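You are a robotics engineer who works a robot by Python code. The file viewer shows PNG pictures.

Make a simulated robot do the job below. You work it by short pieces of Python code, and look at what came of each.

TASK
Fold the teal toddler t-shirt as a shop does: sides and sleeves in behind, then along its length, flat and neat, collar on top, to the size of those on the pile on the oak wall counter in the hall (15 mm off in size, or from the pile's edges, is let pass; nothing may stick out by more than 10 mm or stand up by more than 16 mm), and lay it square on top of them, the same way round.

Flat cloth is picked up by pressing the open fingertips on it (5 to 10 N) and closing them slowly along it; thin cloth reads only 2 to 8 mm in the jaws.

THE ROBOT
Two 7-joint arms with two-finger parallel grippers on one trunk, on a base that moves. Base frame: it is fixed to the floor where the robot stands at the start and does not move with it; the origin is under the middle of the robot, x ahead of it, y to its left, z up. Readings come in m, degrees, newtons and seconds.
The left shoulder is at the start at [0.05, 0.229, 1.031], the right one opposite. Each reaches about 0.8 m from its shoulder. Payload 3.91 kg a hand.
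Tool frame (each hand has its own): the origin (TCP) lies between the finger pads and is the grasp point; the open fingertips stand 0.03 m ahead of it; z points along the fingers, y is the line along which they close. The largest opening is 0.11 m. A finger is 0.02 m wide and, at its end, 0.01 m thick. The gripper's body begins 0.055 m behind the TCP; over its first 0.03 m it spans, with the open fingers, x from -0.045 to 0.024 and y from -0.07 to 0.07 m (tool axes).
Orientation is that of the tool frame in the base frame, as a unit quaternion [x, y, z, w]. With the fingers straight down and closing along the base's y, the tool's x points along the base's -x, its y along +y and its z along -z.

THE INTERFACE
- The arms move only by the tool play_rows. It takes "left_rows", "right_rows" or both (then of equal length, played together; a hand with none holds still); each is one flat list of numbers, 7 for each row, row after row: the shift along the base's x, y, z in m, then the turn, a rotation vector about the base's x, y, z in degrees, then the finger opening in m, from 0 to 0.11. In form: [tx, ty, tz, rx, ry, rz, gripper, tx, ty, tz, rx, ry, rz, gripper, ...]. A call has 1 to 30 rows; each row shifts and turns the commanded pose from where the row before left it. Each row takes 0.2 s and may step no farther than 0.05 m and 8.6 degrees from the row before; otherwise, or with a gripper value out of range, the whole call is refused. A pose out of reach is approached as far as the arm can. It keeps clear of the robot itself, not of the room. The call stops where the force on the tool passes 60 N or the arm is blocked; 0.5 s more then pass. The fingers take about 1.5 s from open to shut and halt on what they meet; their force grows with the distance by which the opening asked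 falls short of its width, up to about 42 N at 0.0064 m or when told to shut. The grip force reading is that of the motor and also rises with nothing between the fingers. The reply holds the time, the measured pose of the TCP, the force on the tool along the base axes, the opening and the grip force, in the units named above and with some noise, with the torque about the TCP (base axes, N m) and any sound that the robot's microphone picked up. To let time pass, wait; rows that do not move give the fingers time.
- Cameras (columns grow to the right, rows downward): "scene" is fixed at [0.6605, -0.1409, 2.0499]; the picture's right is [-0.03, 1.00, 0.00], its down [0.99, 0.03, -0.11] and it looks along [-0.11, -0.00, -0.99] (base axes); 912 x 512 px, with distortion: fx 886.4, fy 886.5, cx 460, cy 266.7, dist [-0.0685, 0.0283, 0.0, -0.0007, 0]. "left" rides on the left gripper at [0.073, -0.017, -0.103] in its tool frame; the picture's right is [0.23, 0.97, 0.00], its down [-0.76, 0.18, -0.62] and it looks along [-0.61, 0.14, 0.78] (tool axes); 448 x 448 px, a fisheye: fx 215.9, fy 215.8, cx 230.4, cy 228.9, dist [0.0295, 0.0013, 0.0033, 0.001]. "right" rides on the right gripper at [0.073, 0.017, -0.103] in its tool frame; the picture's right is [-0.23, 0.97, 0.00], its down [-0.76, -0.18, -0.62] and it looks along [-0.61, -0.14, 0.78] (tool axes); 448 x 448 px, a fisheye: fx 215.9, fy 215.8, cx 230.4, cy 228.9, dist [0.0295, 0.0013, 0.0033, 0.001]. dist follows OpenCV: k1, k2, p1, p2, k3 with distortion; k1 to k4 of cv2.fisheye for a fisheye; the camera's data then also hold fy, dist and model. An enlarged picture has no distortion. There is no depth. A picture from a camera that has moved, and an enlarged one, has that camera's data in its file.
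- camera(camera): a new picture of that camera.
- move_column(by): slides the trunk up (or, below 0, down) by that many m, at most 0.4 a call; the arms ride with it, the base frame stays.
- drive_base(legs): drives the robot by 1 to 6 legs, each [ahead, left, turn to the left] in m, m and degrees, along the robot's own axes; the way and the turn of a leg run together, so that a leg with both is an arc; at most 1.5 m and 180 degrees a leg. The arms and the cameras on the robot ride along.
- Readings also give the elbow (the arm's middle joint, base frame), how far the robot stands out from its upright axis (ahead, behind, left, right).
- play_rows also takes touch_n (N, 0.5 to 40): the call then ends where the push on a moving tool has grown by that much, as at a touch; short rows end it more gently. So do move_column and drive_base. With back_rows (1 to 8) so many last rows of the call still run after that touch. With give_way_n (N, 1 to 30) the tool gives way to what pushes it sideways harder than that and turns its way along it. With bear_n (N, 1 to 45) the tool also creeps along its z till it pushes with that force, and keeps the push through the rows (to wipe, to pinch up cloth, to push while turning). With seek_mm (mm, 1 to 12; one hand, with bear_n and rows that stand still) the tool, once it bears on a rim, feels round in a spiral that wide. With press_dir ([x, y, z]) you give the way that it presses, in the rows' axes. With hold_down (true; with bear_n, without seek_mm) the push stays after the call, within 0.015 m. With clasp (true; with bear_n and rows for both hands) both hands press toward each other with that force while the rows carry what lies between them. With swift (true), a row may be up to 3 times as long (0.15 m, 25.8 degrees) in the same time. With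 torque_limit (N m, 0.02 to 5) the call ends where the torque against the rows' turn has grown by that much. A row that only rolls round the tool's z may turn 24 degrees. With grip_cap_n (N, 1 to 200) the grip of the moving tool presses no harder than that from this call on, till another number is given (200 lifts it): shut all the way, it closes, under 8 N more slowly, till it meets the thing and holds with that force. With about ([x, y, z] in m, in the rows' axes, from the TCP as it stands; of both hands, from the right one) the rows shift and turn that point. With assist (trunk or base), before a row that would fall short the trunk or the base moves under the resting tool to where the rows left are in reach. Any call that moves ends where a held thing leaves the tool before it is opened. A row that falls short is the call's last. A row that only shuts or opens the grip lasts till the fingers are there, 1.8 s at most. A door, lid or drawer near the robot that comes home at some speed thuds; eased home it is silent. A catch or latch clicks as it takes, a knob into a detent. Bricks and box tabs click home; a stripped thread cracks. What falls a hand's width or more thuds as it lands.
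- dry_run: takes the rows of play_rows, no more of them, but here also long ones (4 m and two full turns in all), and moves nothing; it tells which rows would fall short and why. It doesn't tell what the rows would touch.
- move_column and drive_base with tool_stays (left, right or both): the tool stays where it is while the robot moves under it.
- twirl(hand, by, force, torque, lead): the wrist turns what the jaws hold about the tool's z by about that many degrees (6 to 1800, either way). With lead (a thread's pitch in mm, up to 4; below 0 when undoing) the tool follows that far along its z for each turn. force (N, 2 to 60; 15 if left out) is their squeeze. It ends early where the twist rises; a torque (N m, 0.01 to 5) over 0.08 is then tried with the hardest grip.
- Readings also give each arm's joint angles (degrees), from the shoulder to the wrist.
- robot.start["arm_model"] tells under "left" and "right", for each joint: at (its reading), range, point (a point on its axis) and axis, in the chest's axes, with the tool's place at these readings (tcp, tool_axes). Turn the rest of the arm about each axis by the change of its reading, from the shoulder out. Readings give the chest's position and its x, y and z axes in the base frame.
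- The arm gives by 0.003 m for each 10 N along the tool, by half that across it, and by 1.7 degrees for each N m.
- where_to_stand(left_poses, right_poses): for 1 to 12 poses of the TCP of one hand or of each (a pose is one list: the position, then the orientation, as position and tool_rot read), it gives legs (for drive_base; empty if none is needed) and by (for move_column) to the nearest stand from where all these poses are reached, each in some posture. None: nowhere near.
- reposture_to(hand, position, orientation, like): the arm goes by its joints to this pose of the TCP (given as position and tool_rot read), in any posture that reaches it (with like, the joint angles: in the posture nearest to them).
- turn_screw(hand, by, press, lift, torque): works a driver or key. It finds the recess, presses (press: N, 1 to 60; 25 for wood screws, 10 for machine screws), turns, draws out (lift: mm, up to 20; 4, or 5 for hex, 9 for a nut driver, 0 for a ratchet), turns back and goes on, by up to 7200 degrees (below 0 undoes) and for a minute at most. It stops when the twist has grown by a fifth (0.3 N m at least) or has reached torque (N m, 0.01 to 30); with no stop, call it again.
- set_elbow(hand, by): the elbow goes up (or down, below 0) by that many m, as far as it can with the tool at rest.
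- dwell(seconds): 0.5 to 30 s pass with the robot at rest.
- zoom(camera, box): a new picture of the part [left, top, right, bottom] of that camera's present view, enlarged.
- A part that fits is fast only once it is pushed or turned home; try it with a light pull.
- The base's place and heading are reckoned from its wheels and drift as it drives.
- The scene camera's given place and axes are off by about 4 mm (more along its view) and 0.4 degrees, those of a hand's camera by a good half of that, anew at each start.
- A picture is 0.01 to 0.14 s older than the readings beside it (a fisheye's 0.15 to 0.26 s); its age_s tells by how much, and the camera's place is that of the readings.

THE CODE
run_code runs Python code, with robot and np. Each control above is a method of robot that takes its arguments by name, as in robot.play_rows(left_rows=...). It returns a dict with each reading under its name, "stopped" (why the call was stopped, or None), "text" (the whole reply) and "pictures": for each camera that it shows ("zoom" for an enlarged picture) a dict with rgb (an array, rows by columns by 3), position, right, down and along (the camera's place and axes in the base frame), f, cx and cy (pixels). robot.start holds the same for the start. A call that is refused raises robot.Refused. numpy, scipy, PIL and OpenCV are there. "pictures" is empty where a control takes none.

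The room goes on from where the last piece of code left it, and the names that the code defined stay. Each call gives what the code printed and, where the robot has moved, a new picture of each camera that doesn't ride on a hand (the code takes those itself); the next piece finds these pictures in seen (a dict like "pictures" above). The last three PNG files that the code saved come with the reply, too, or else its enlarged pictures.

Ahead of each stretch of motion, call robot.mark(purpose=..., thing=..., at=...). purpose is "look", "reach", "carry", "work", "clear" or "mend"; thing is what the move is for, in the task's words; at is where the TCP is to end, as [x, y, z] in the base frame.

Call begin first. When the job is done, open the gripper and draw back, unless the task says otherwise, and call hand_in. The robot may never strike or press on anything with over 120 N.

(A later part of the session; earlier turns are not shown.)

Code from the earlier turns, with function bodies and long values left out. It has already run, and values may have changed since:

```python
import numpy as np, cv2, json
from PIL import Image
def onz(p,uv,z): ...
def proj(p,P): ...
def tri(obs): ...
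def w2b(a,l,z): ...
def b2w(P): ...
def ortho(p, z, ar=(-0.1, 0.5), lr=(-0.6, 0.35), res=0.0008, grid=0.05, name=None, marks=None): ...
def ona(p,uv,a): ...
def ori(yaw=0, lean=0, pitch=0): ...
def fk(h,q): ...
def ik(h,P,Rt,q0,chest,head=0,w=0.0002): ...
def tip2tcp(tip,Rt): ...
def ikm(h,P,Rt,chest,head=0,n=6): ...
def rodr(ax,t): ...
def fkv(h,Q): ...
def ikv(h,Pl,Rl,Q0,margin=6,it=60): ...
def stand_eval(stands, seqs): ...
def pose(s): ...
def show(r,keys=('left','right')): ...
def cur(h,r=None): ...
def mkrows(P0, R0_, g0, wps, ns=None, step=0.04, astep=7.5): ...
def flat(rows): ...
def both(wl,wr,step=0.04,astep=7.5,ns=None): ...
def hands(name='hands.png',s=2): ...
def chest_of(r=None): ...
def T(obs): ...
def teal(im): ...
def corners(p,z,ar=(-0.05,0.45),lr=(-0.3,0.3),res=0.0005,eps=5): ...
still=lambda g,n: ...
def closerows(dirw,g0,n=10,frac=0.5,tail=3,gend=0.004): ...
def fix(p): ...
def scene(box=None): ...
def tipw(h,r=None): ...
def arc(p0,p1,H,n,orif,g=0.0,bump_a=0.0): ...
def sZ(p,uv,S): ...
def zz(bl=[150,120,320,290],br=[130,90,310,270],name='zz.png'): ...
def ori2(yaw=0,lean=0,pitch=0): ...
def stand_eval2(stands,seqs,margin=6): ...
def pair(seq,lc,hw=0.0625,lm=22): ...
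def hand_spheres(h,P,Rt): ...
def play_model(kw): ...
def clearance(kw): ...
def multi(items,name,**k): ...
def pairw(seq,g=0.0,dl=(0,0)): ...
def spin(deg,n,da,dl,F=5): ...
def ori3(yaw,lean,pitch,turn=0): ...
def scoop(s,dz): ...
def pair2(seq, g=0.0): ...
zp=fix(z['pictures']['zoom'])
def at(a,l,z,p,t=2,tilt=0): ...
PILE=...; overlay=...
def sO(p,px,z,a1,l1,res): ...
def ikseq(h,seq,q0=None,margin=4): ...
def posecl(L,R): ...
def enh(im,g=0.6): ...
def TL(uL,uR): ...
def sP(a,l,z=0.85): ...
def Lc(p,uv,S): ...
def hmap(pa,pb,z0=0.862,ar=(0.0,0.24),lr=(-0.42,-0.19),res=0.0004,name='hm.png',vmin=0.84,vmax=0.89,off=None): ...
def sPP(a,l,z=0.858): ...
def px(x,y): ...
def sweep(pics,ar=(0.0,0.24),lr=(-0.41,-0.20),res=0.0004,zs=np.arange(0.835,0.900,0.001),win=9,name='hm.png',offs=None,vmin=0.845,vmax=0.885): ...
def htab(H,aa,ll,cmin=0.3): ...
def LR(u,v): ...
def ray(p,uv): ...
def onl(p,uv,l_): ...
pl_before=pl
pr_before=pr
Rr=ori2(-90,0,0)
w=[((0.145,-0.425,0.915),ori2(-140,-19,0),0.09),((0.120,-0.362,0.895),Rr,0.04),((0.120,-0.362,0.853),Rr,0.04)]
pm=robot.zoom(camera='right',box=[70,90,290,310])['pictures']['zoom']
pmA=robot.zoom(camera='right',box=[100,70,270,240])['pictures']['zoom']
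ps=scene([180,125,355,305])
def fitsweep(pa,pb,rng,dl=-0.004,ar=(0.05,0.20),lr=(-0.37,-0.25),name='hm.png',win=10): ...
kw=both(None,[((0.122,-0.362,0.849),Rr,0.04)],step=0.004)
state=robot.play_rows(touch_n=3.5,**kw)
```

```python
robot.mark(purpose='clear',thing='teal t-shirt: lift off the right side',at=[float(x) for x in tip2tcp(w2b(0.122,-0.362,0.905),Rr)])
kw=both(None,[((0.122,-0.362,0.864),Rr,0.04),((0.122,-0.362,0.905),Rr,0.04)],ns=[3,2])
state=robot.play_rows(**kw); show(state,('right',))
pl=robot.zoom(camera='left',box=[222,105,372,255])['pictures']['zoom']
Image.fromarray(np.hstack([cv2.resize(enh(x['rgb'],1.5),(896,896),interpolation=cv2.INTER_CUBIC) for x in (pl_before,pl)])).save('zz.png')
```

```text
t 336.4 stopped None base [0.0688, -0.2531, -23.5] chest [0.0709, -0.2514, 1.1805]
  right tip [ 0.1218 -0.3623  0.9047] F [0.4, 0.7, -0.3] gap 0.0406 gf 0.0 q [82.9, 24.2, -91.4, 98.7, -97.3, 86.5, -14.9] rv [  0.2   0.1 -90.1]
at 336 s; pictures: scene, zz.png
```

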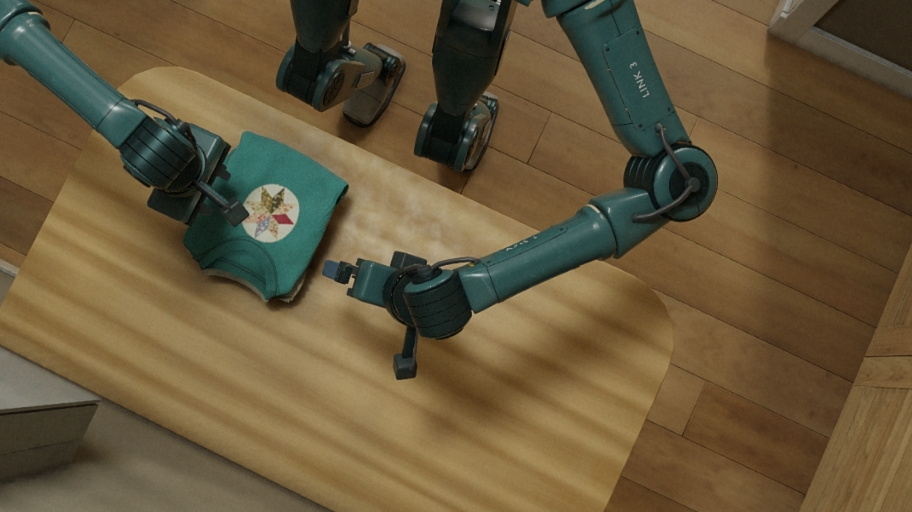

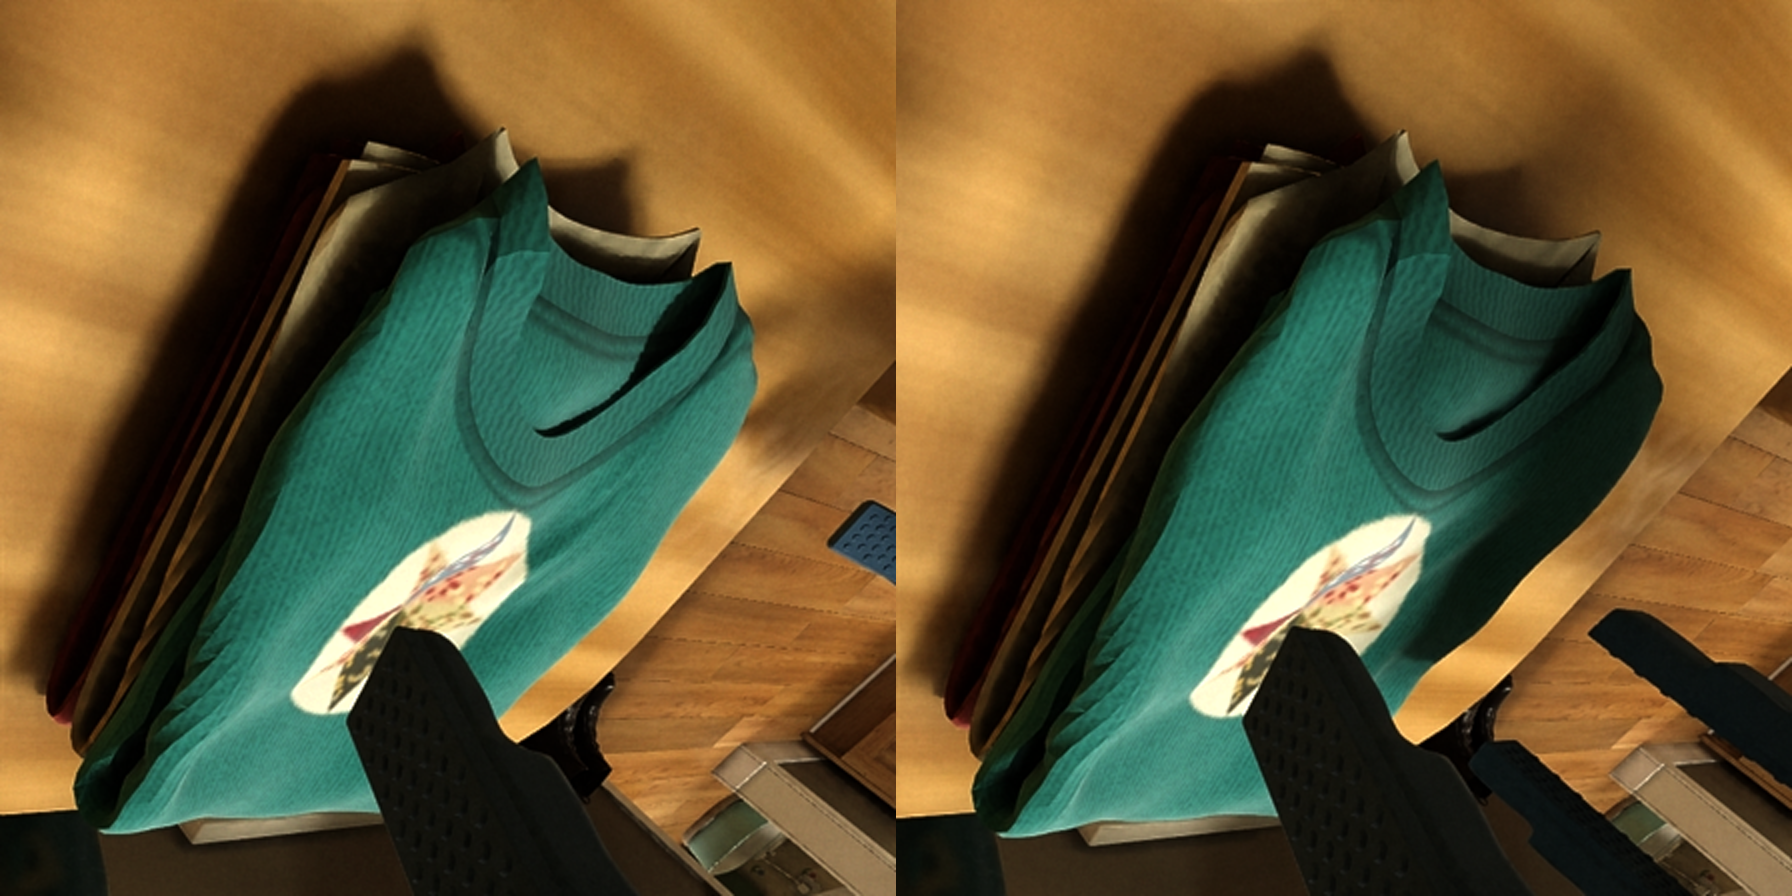

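```python
def tealmask(p):
    x=cv2.GaussianBlur(p['rgb'].astype(np.float32),(0,0),0.8)
    return (x[...,1]>1.25*x[...,0])&(x[...,1]>12)&(x[...,1]>0.9*x[...,2])
def sil(p,l_,side='right',rows=range(140,380,12)):
    m=tealmask(p); n,lab,st,_=cv2.connectedComponentsWithStats(np.uint8(m)); k=1+np.argmax(st[1:,4]); m=lab==k
    out=[]
    for v in rows:
        xs=np.nonzero(m[v])[0]
        if len(xs)==0: continue
        u=xs.max()+0.5 if side=='right' else xs.min()-0.5
        out.append(np.round(onl(p,(u,v),l_)[[0,2]],3).tolist())
    return out
print(sil(pl_before,-0.372)); print(sil(pl,-0.372))
pr2=robot.zoom(camera='right',box=[110,10,370,270])['pictures']['zoom']
Image.fromarray(cv2.resize(enh(pr2['rgb'],1.5),(896,896),interpolation=cv2.INTER_CUBIC)).save('zz.png')
```

```text
[[0.211, 0.839], [0.207, 0.845], [0.203, 0.853], [0.198, 0.857], [0.194, 0.862], [0.188, 0.866], [0.182, 0.868], [0.175, 0.87], [0.168, 0.87], [0.16, 0.871], [0.152, 0.871], [0.144, 0.872], [0.137, 0.874], [0.128, 0.875], [0.119, 0.874], [0.108, 0.873], [0.096, 0.871], [0.085, 0.869], [0.073, 0.869], [0.025, 0.828]]
[[0.211, 0.839], [0.207, 0.844], [0.202, 0.85], [0.198, 0.857], [0.194, 0.863], [0.189, 0.868], [0.184, 0.871], [0.177, 0.872], [0.17, 0.873], [0.162, 0.874], [0.154, 0.873], [0.144, 0.872], [0.135, 0.87], [0.125, 0.87], [0.116, 0.87], [0.105, 0.868], [0.093, 0.866], [0.082, 0.866], [0.072, 0.867], [0.025, 0.828]]
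at 336 s; pictures: zz.png
```

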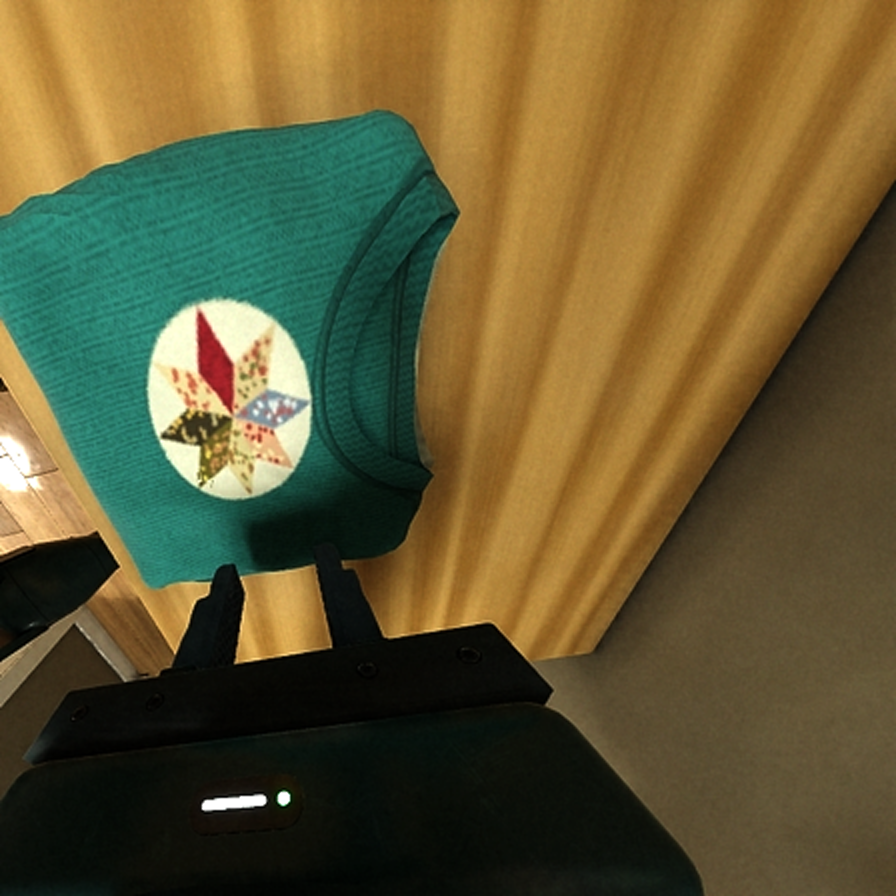

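```python
robot.mark(purpose='work',thing='teal t-shirt: pat the right shoulder flat',at=[float(x) for x in tip2tcp(w2b(0.166,-0.367,0.852),Rr)])
kw=both(None,[((0.166,-0.367,0.884),Rr,0.022),((0.166,-0.367,0.874),Rr,0.022)],step=0.02)
state=robot.play_rows(**kw)
kw=both(None,[((0.166,-0.367,0.848),Rr,0.022)],step=0.004)
state=robot.play_rows(touch_n=3.5,**kw); show(state,('right',))
za=robot.zoom(camera='left',box=[222,105,372,255])['pictures']['zoom']
robot.mark(purpose='clear',thing='teal t-shirt: lift off the right shoulder',at=[float(x) for x in tip2tcp(w2b(0.166,-0.367,0.905),Rr)])
kw=both(None,[((0.166,-0.367,0.864),Rr,0.022),((0.166,-0.367,0.905),Rr,0.022)],ns=[3,2])
state=robot.play_rows(**kw); show(state,('right',))
pl=robot.zoom(camera='left',box=[222,105,372,255])['pictures']['zoom']
print(sil(pl,-0.372))
Image.fromarray(np.hstack([cv2.resize(enh(x['rgb'],1.5),(896,896),interpolation=cv2.INTER_CUBIC) for x in (za,pl)])).save('zz.png')
```

```text
t 339.9 stopped stopped in row 7 (right hand): the force on the tool changed by as much as was asked; the commanded pose now lies on the row's line, as far along as the tool got base [0.0688, -0.2532, -23.5] chest [0.0707, -0.2514, 1.1805]
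  right tip [ 0.1663 -0.3665  0.8512] F [0.6, 1.0, 2.5] gap 0.0224 gf 0.0 q [78.3, 20.6, -93.6, 85.0, -100.3, 81.4, -24.3] rv [  0.1   0.2 -90.1]
t 341.3 stopped None base [0.0688, -0.2531, -23.5] chest [0.0709, -0.2514, 1.1805]
  right tip [ 0.1657 -0.3678  0.9049] F [0.4, 0.9, 0.0] gap 0.0224 gf 0.1 q [83.1, 21.9, -90.6, 88.2, -96.3, 86.5, -23.3] rv [  0.1   0.  -90.1]
[[0.211, 0.838], [0.206, 0.842], [0.202, 0.849], [0.198, 0.855], [0.194, 0.863], [0.189, 0.868], [0.183, 0.87], [0.177, 0.872], [0.169, 0.872], [0.161, 0.872], [0.152, 0.871], [0.144, 0.871], [0.135, 0.871], [0.126, 0.871], [0.117, 0.872], [0.106, 0.871], [0.094, 0.867], [0.083, 0.867], [0.072, 0.867], [0.025, 0.828]]
at 341 s; pictures: scene, zz.png
```

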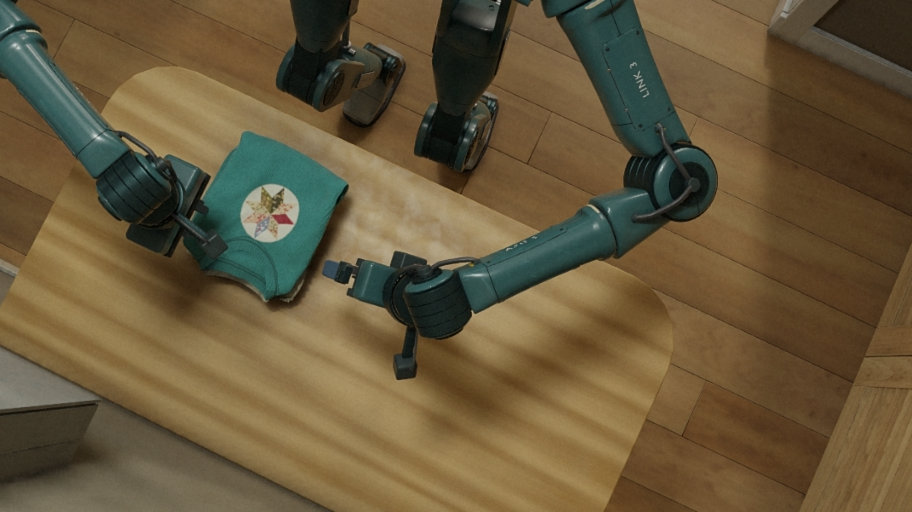

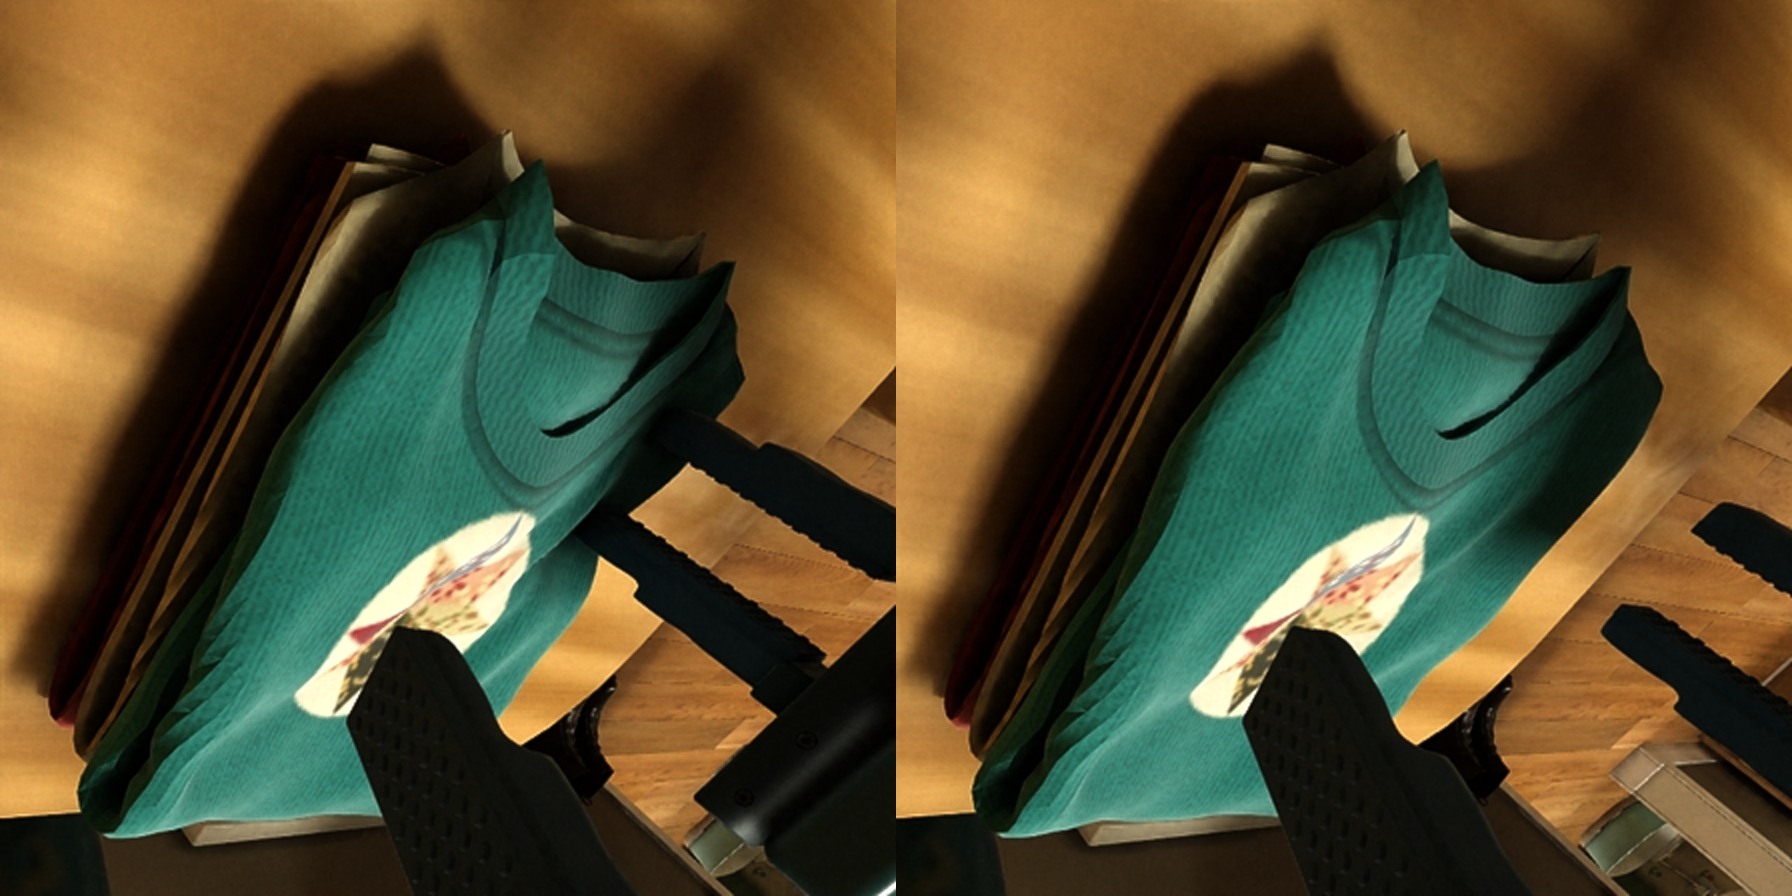

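```python
Rf=ori2(-110,-15,0)
robot.mark(purpose='clear',thing='teal t-shirt: draw the right hand back',at=[float(x) for x in tip2tcp(w2b(0.14,-0.51,0.94),Rf)])
kw=both(None,[((0.14,-0.51,0.94),Rf,0.09)],step=0.035)
print(robot.dry_run(**kw)['text'][:200])
state=robot.play_rows(**kw); show(state)
ps=scene([180,120,355,305])
im=overlay(ps,0.86,'ov.png')
l,rr=hands()
```

```text
every row is in reach
t 342.9 stopped None base [0.0688, -0.2531, -23.5] chest [0.0711, -0.2513, 1.1805]
  left tip [ 0.1359 -0.1295  0.9049] F [-1.0, 0.6, -0.6] gap 0.1101 gf 0.0 q [50.4, 52.2, -52.6, 102.5, -90.6, 79.9, 48.7] rv [  -2.7  -42.  -166.8]
  right tip [ 0.1397 -0.5101  0.9394] F [0.7, 1.1, 0.3] gap 0.0896 gf 0.1 q [79.5, 54.6, -81.7, 104.0, -86.2, 80.4, -21.8] rv [   9.6   14.1 -109.2]
at 343 s; pictures: scene, ov.png, hands.png
```

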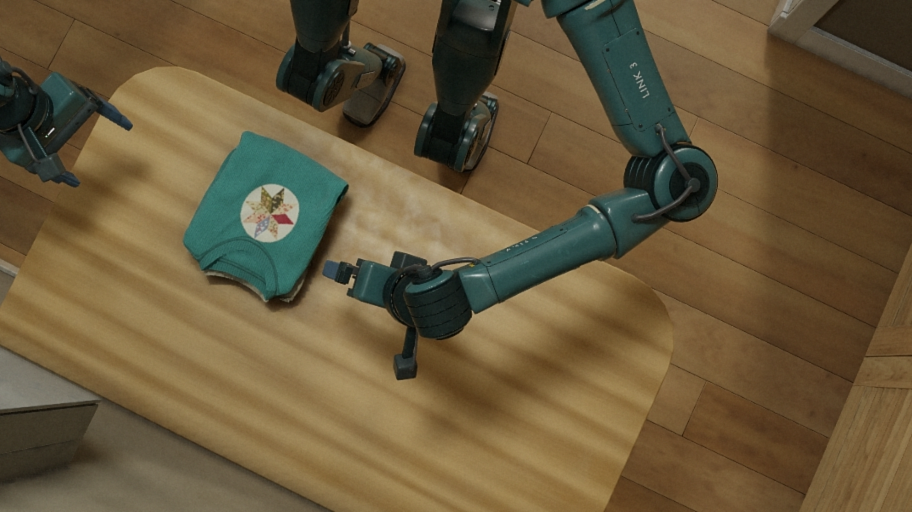

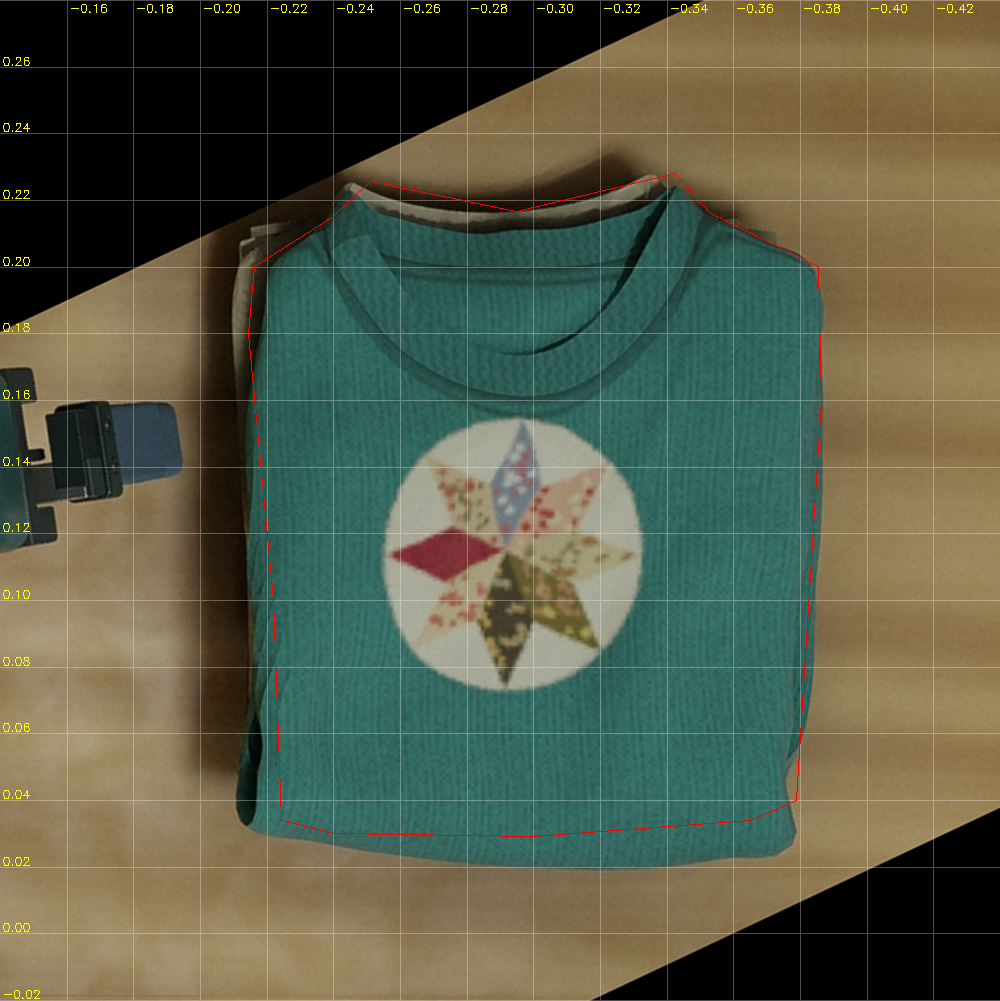

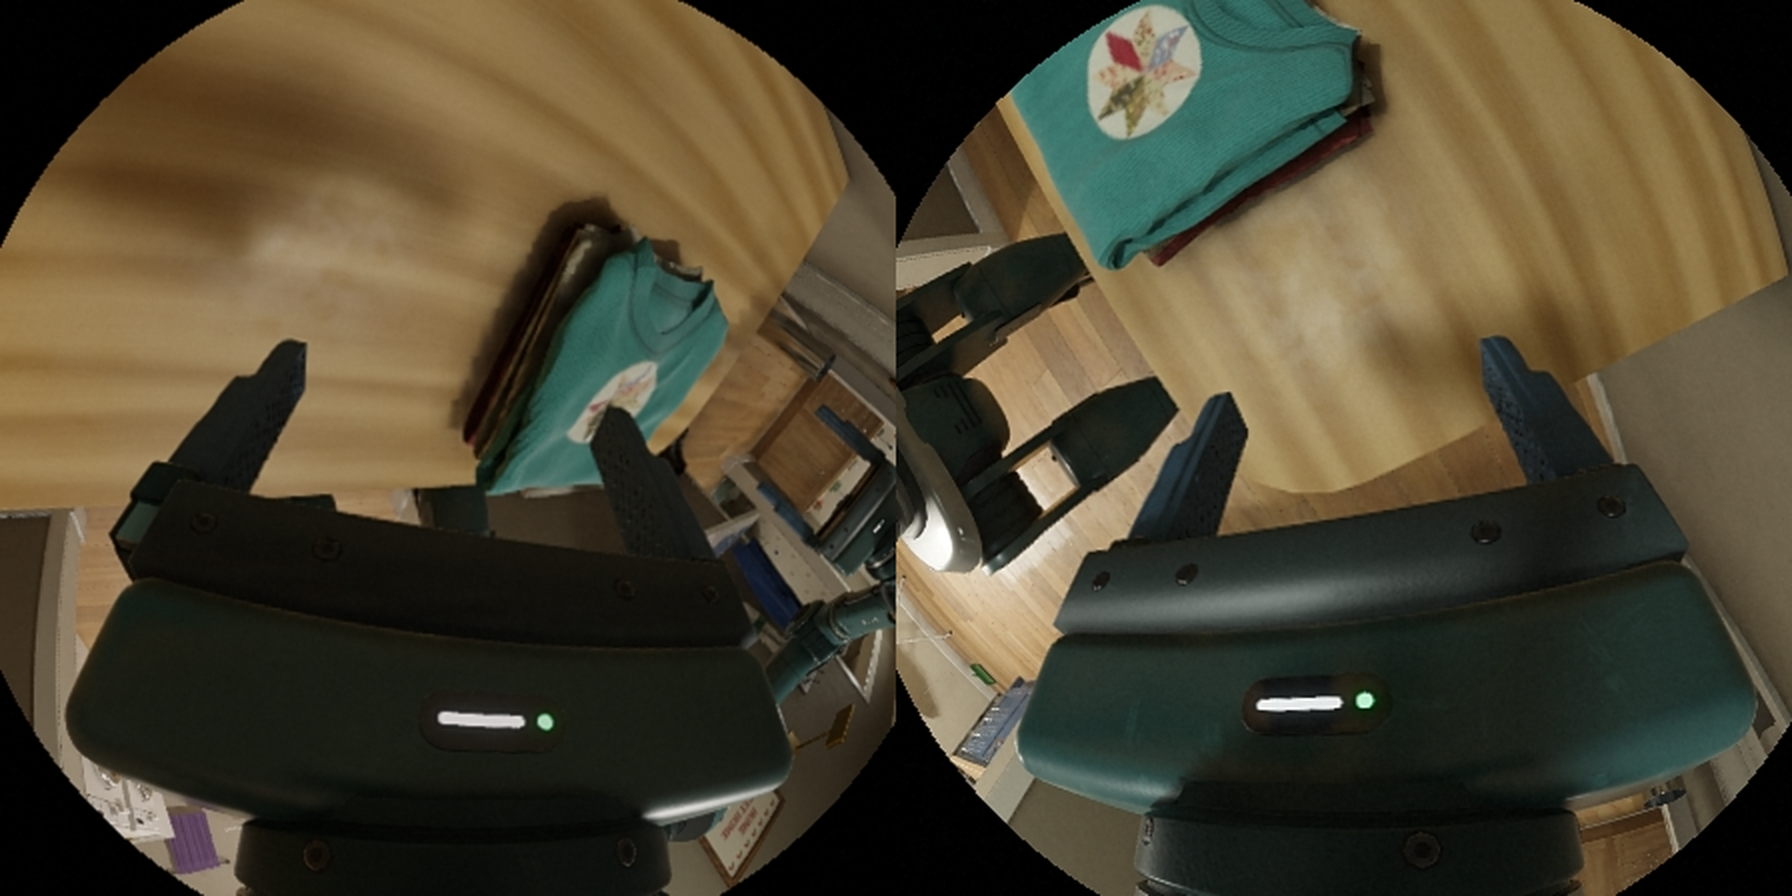

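```python
prf=robot.zoom(camera='right',box=[70,0,250,150])['pictures']['zoom']
Image.fromarray(cv2.resize(enh(prf['rgb'],1.5),None,fx=2.5,fy=2.5,interpolation=cv2.INTER_CUBIC)).save('zz.png')
print(prf['rgb'].shape,b2w(np.array(prf['position'])))
m=tealmask(ps); n,lab,st,_=cv2.connectedComponentsWithStats(np.uint8(m))
k=lab[int(proj(ps,w2b(0.05,-0.3,0.86)[None])[0][1]),int(proj(ps,w2b(0.05,-0.3,0.86)[None])[0][0])]
cs,_=cv2.findContours(np.uint8(lab==k),cv2.RETR_EXTERNAL,cv2.CHAIN_APPROX_NONE); c=max(cs,key=len)[:,0].astype(float)
W=[]
for uv in c[::3]:
    o,d=ray(ps,uv); W.append((o+d*(0.858-o[2])/d[2])[:2])
W=np.array(W); print('teal a',W[:,0].min(),W[:,0].max(),'l',W[:,1].min(),W[:,1].max())
print('pile a',PILE[:,0].min(),PILE[:,0].max(),'l',PILE[:,1].min(),PILE[:,1].max())
print(cv2.minAreaRect(np.float32(W*1000)),cv2.minAreaRect(np.float32(PILE*1000)))
dist=np.array([-cv2.pointPolygonTest(np.float32(PILE*1000),tuple(map(float,x*1000)),True) for x in W]); print('outside max',dist.max(),W[dist.argmax()],'inside max',dist.min(),W[dist.argmin()])
```

```text
(448, 448, 3) [ 0.1811 -0.4821  1.0843]
teal a 0.019241902109409098 0.22357143068390123 l -0.3871861167874211 -0.21171514646250747
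pile a 0.029 0.228 l -0.3865 -0.2145
((122.18138122558594, -300.2024841308594), (172.76878356933594, 204.89112854003906), 88.5706787109375) ((127.96571350097656, -301.69488525390625), (197.7650146484375, 171.4824676513672), 1.5650689601898193)
outside max 12.587172161120193 [ 0.039  -0.2117] inside max -9.360995047247336 [ 0.2119 -0.2706]
at 343 s; pictures: zz.png
```

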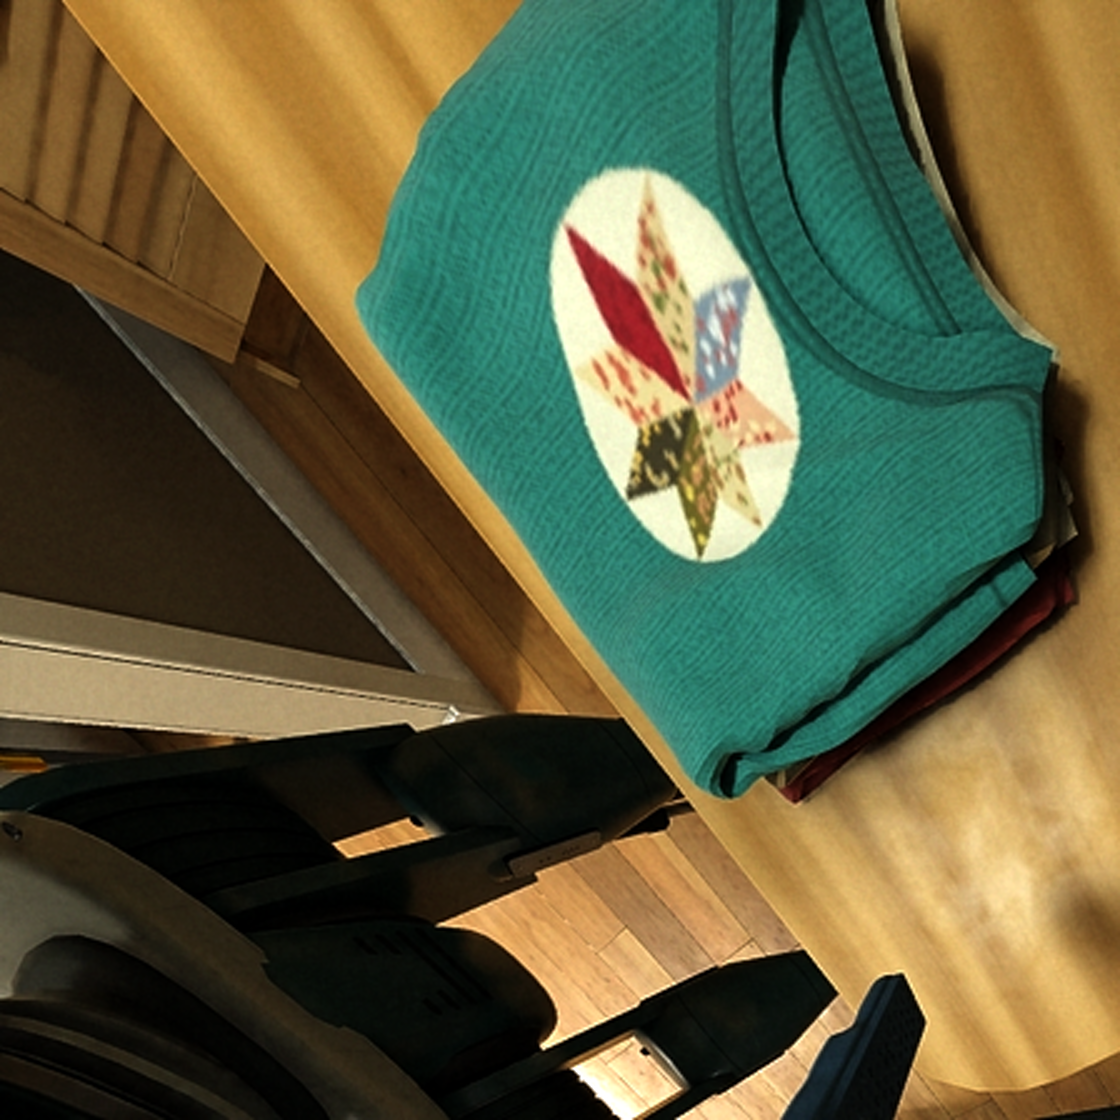

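```python
for n,uv in [('teal loop',(1620,850)),('teal loop2',(1641,838)),('teal top',(1578,850)),('cream',(1668,762)),('red',(1718,742))]:
    print(n,[np.round(onl(pr_before,((uv[0]-896)/2,uv[1]/2),x),4).tolist() for x in(-0.378,-0.385)])
for n,uv in [('teal loop',(88,812)),('teal top',(105,833)),('cream',(80,755)),('red',(58,722))]:
    print(n,[np.round(onl(pl,(uv[0]/2,uv[1]/2),x),4).tolist() for x in(-0.218,-0.228)])
for n,uv,z in [('teal loop',(722,797),0.852),('cream',(777,783),0.830),('red',(795,802),0.810)]:
    o,d=ray(prf,(uv[0]/2.5,uv[1]/2.5)); print(n,o+d*(z-o[2])/d[2])
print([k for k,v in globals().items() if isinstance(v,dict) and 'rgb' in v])
```

```text
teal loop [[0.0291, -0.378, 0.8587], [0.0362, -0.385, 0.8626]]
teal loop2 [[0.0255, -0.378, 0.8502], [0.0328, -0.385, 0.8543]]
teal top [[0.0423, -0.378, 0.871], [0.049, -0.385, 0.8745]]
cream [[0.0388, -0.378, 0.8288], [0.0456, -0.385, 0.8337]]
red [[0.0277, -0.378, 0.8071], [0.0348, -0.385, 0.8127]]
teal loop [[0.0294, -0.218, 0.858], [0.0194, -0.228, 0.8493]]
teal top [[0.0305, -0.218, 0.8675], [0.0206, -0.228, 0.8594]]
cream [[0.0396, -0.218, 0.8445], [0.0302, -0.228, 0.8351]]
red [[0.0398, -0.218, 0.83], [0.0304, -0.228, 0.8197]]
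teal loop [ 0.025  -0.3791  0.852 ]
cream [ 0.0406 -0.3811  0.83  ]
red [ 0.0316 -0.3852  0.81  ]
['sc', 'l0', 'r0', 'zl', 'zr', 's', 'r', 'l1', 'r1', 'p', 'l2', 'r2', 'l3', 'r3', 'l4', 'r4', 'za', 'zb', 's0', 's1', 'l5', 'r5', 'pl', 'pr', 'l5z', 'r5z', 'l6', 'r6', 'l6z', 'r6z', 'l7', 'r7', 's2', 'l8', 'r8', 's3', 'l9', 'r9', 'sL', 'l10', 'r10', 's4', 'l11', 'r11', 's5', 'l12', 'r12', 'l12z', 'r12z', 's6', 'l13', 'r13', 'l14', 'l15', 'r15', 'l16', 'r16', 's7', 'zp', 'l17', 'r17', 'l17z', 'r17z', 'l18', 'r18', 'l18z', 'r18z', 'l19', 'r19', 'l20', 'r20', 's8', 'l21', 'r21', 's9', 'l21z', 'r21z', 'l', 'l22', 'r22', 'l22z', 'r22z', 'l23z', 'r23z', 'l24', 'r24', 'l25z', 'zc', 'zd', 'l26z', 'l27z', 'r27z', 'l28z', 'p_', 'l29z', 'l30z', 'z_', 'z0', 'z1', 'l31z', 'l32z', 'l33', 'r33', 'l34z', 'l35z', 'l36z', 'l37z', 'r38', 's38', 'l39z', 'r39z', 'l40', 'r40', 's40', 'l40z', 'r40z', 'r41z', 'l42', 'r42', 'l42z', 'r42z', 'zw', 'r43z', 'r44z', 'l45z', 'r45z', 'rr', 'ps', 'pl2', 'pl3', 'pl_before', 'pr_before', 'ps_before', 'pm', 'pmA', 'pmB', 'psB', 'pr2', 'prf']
at 343 s; pictures: none, as the robot has not moved
```

```python
for k in ['sc','s0','s1','s2','s3','sL','s4','s5','s6','s7','zp','s8','s9']:
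    v=globals()[k]; print(k,v['rgb'].shape,round(v['f']),np.round(proj(v,w2b(0.12,-0.3,0.84)[None])[0]))
im=overlay(zp,0.835,'ov.png')
```

```text
sc (512, 912, 3) 886 [265. 225.]
s0 (512, 912, 3) 886 [266. 217.]
s1 (512, 912, 3) 886 [266. 217.]
s2 (514, 912, 3) 2513 [418. 236.]
s3 (512, 912, 3) 886 [266. 217.]
sL (514, 912, 3) 5038 [190.  -3.]
s4 (512, 912, 3) 886 [266. 217.]
s5 (514, 912, 3) 2162 [-42.  -7.]
s6 (514, 912, 3) 1891 [41. 58.]
s7 (514, 912, 3) 2051 [519. 158.]
zp (514, 912, 3) 2258 [449. 251.]
s8 (514, 912, 3) 2051 [473. 228.]
s9 (514, 912, 3) 2378 [461. 251.]
at 343 s; pictures: ov.png
```

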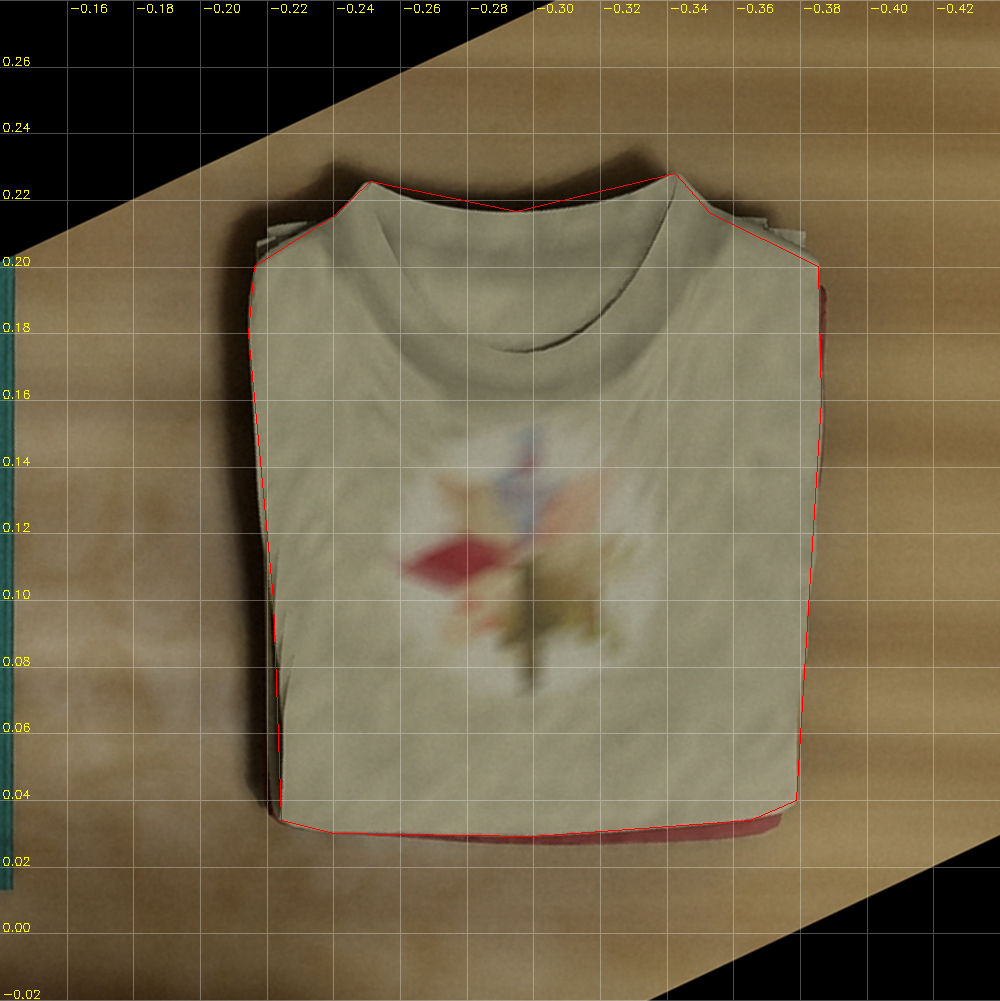

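```python
Rl=ori2(188,28,0)
robot.mark(purpose='clear',thing='teal t-shirt: left hand clear of the pile',at=[float(x) for x in tip2tcp(w2b(0.125,-0.055,0.96),Rl)])
kw=both([((0.125,-0.055,0.96),Rl,0.11)],None,step=0.03)
print(robot.dry_run(**kw)['text'][:200])
state=robot.play_rows(**kw); show(state)
ps=scene([180,120,355,305])
im=overlay(ps,0.858,'ov.png')
l,rr=hands()
```

```text
every row is in reach
t 344.1 stopped None base [0.0688, -0.2532, -23.5] chest [0.0709, -0.2515, 1.1805]
  left tip [ 0.1248 -0.0553  0.9606] F [-1.5, 0.0, -0.6] gap 0.1101 gf 0.0 q [52.3, 62.8, -46.6, 102.9, -80.7, 86.2, 42.1] rv [  -2.6  -41.8 -166.9]
  right tip [ 0.1398 -0.5103  0.9391] F [0.4, 1.0, 0.1] gap 0.0896 gf 0.0 q [79.6, 54.5, -81.7, 104.0, -86.2, 80.5, -21.8] rv [   9.5   13.9 -109.2]
at 344 s; pictures: scene, ov.png, hands.png
```

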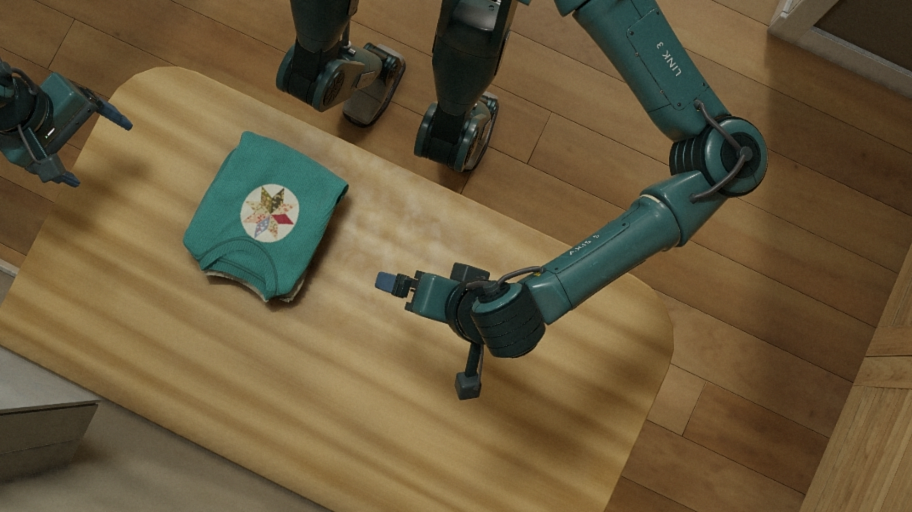

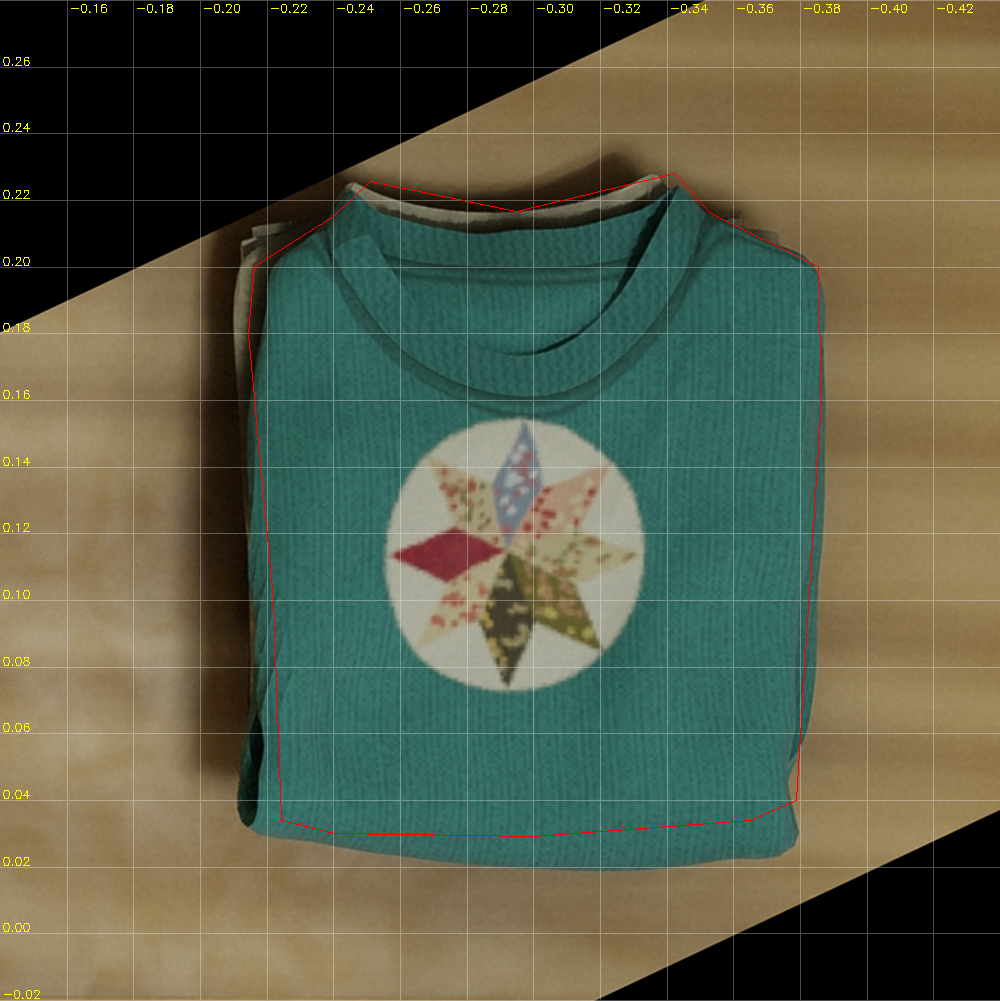

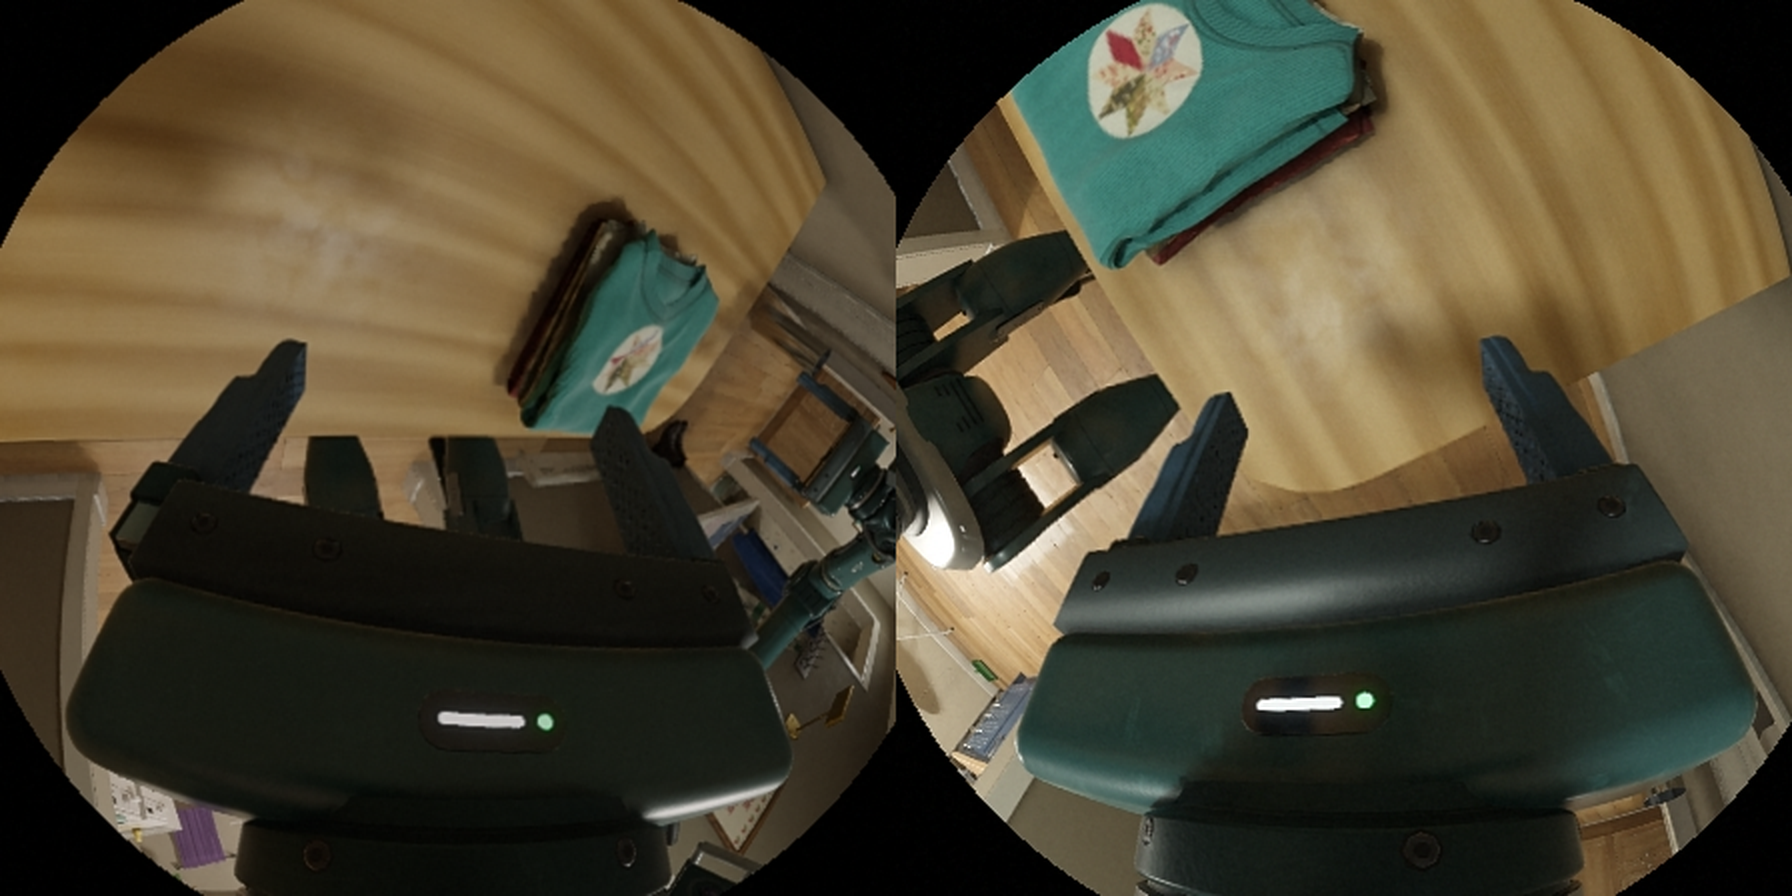

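Request:
hand_in()

```text
Handed in.
```

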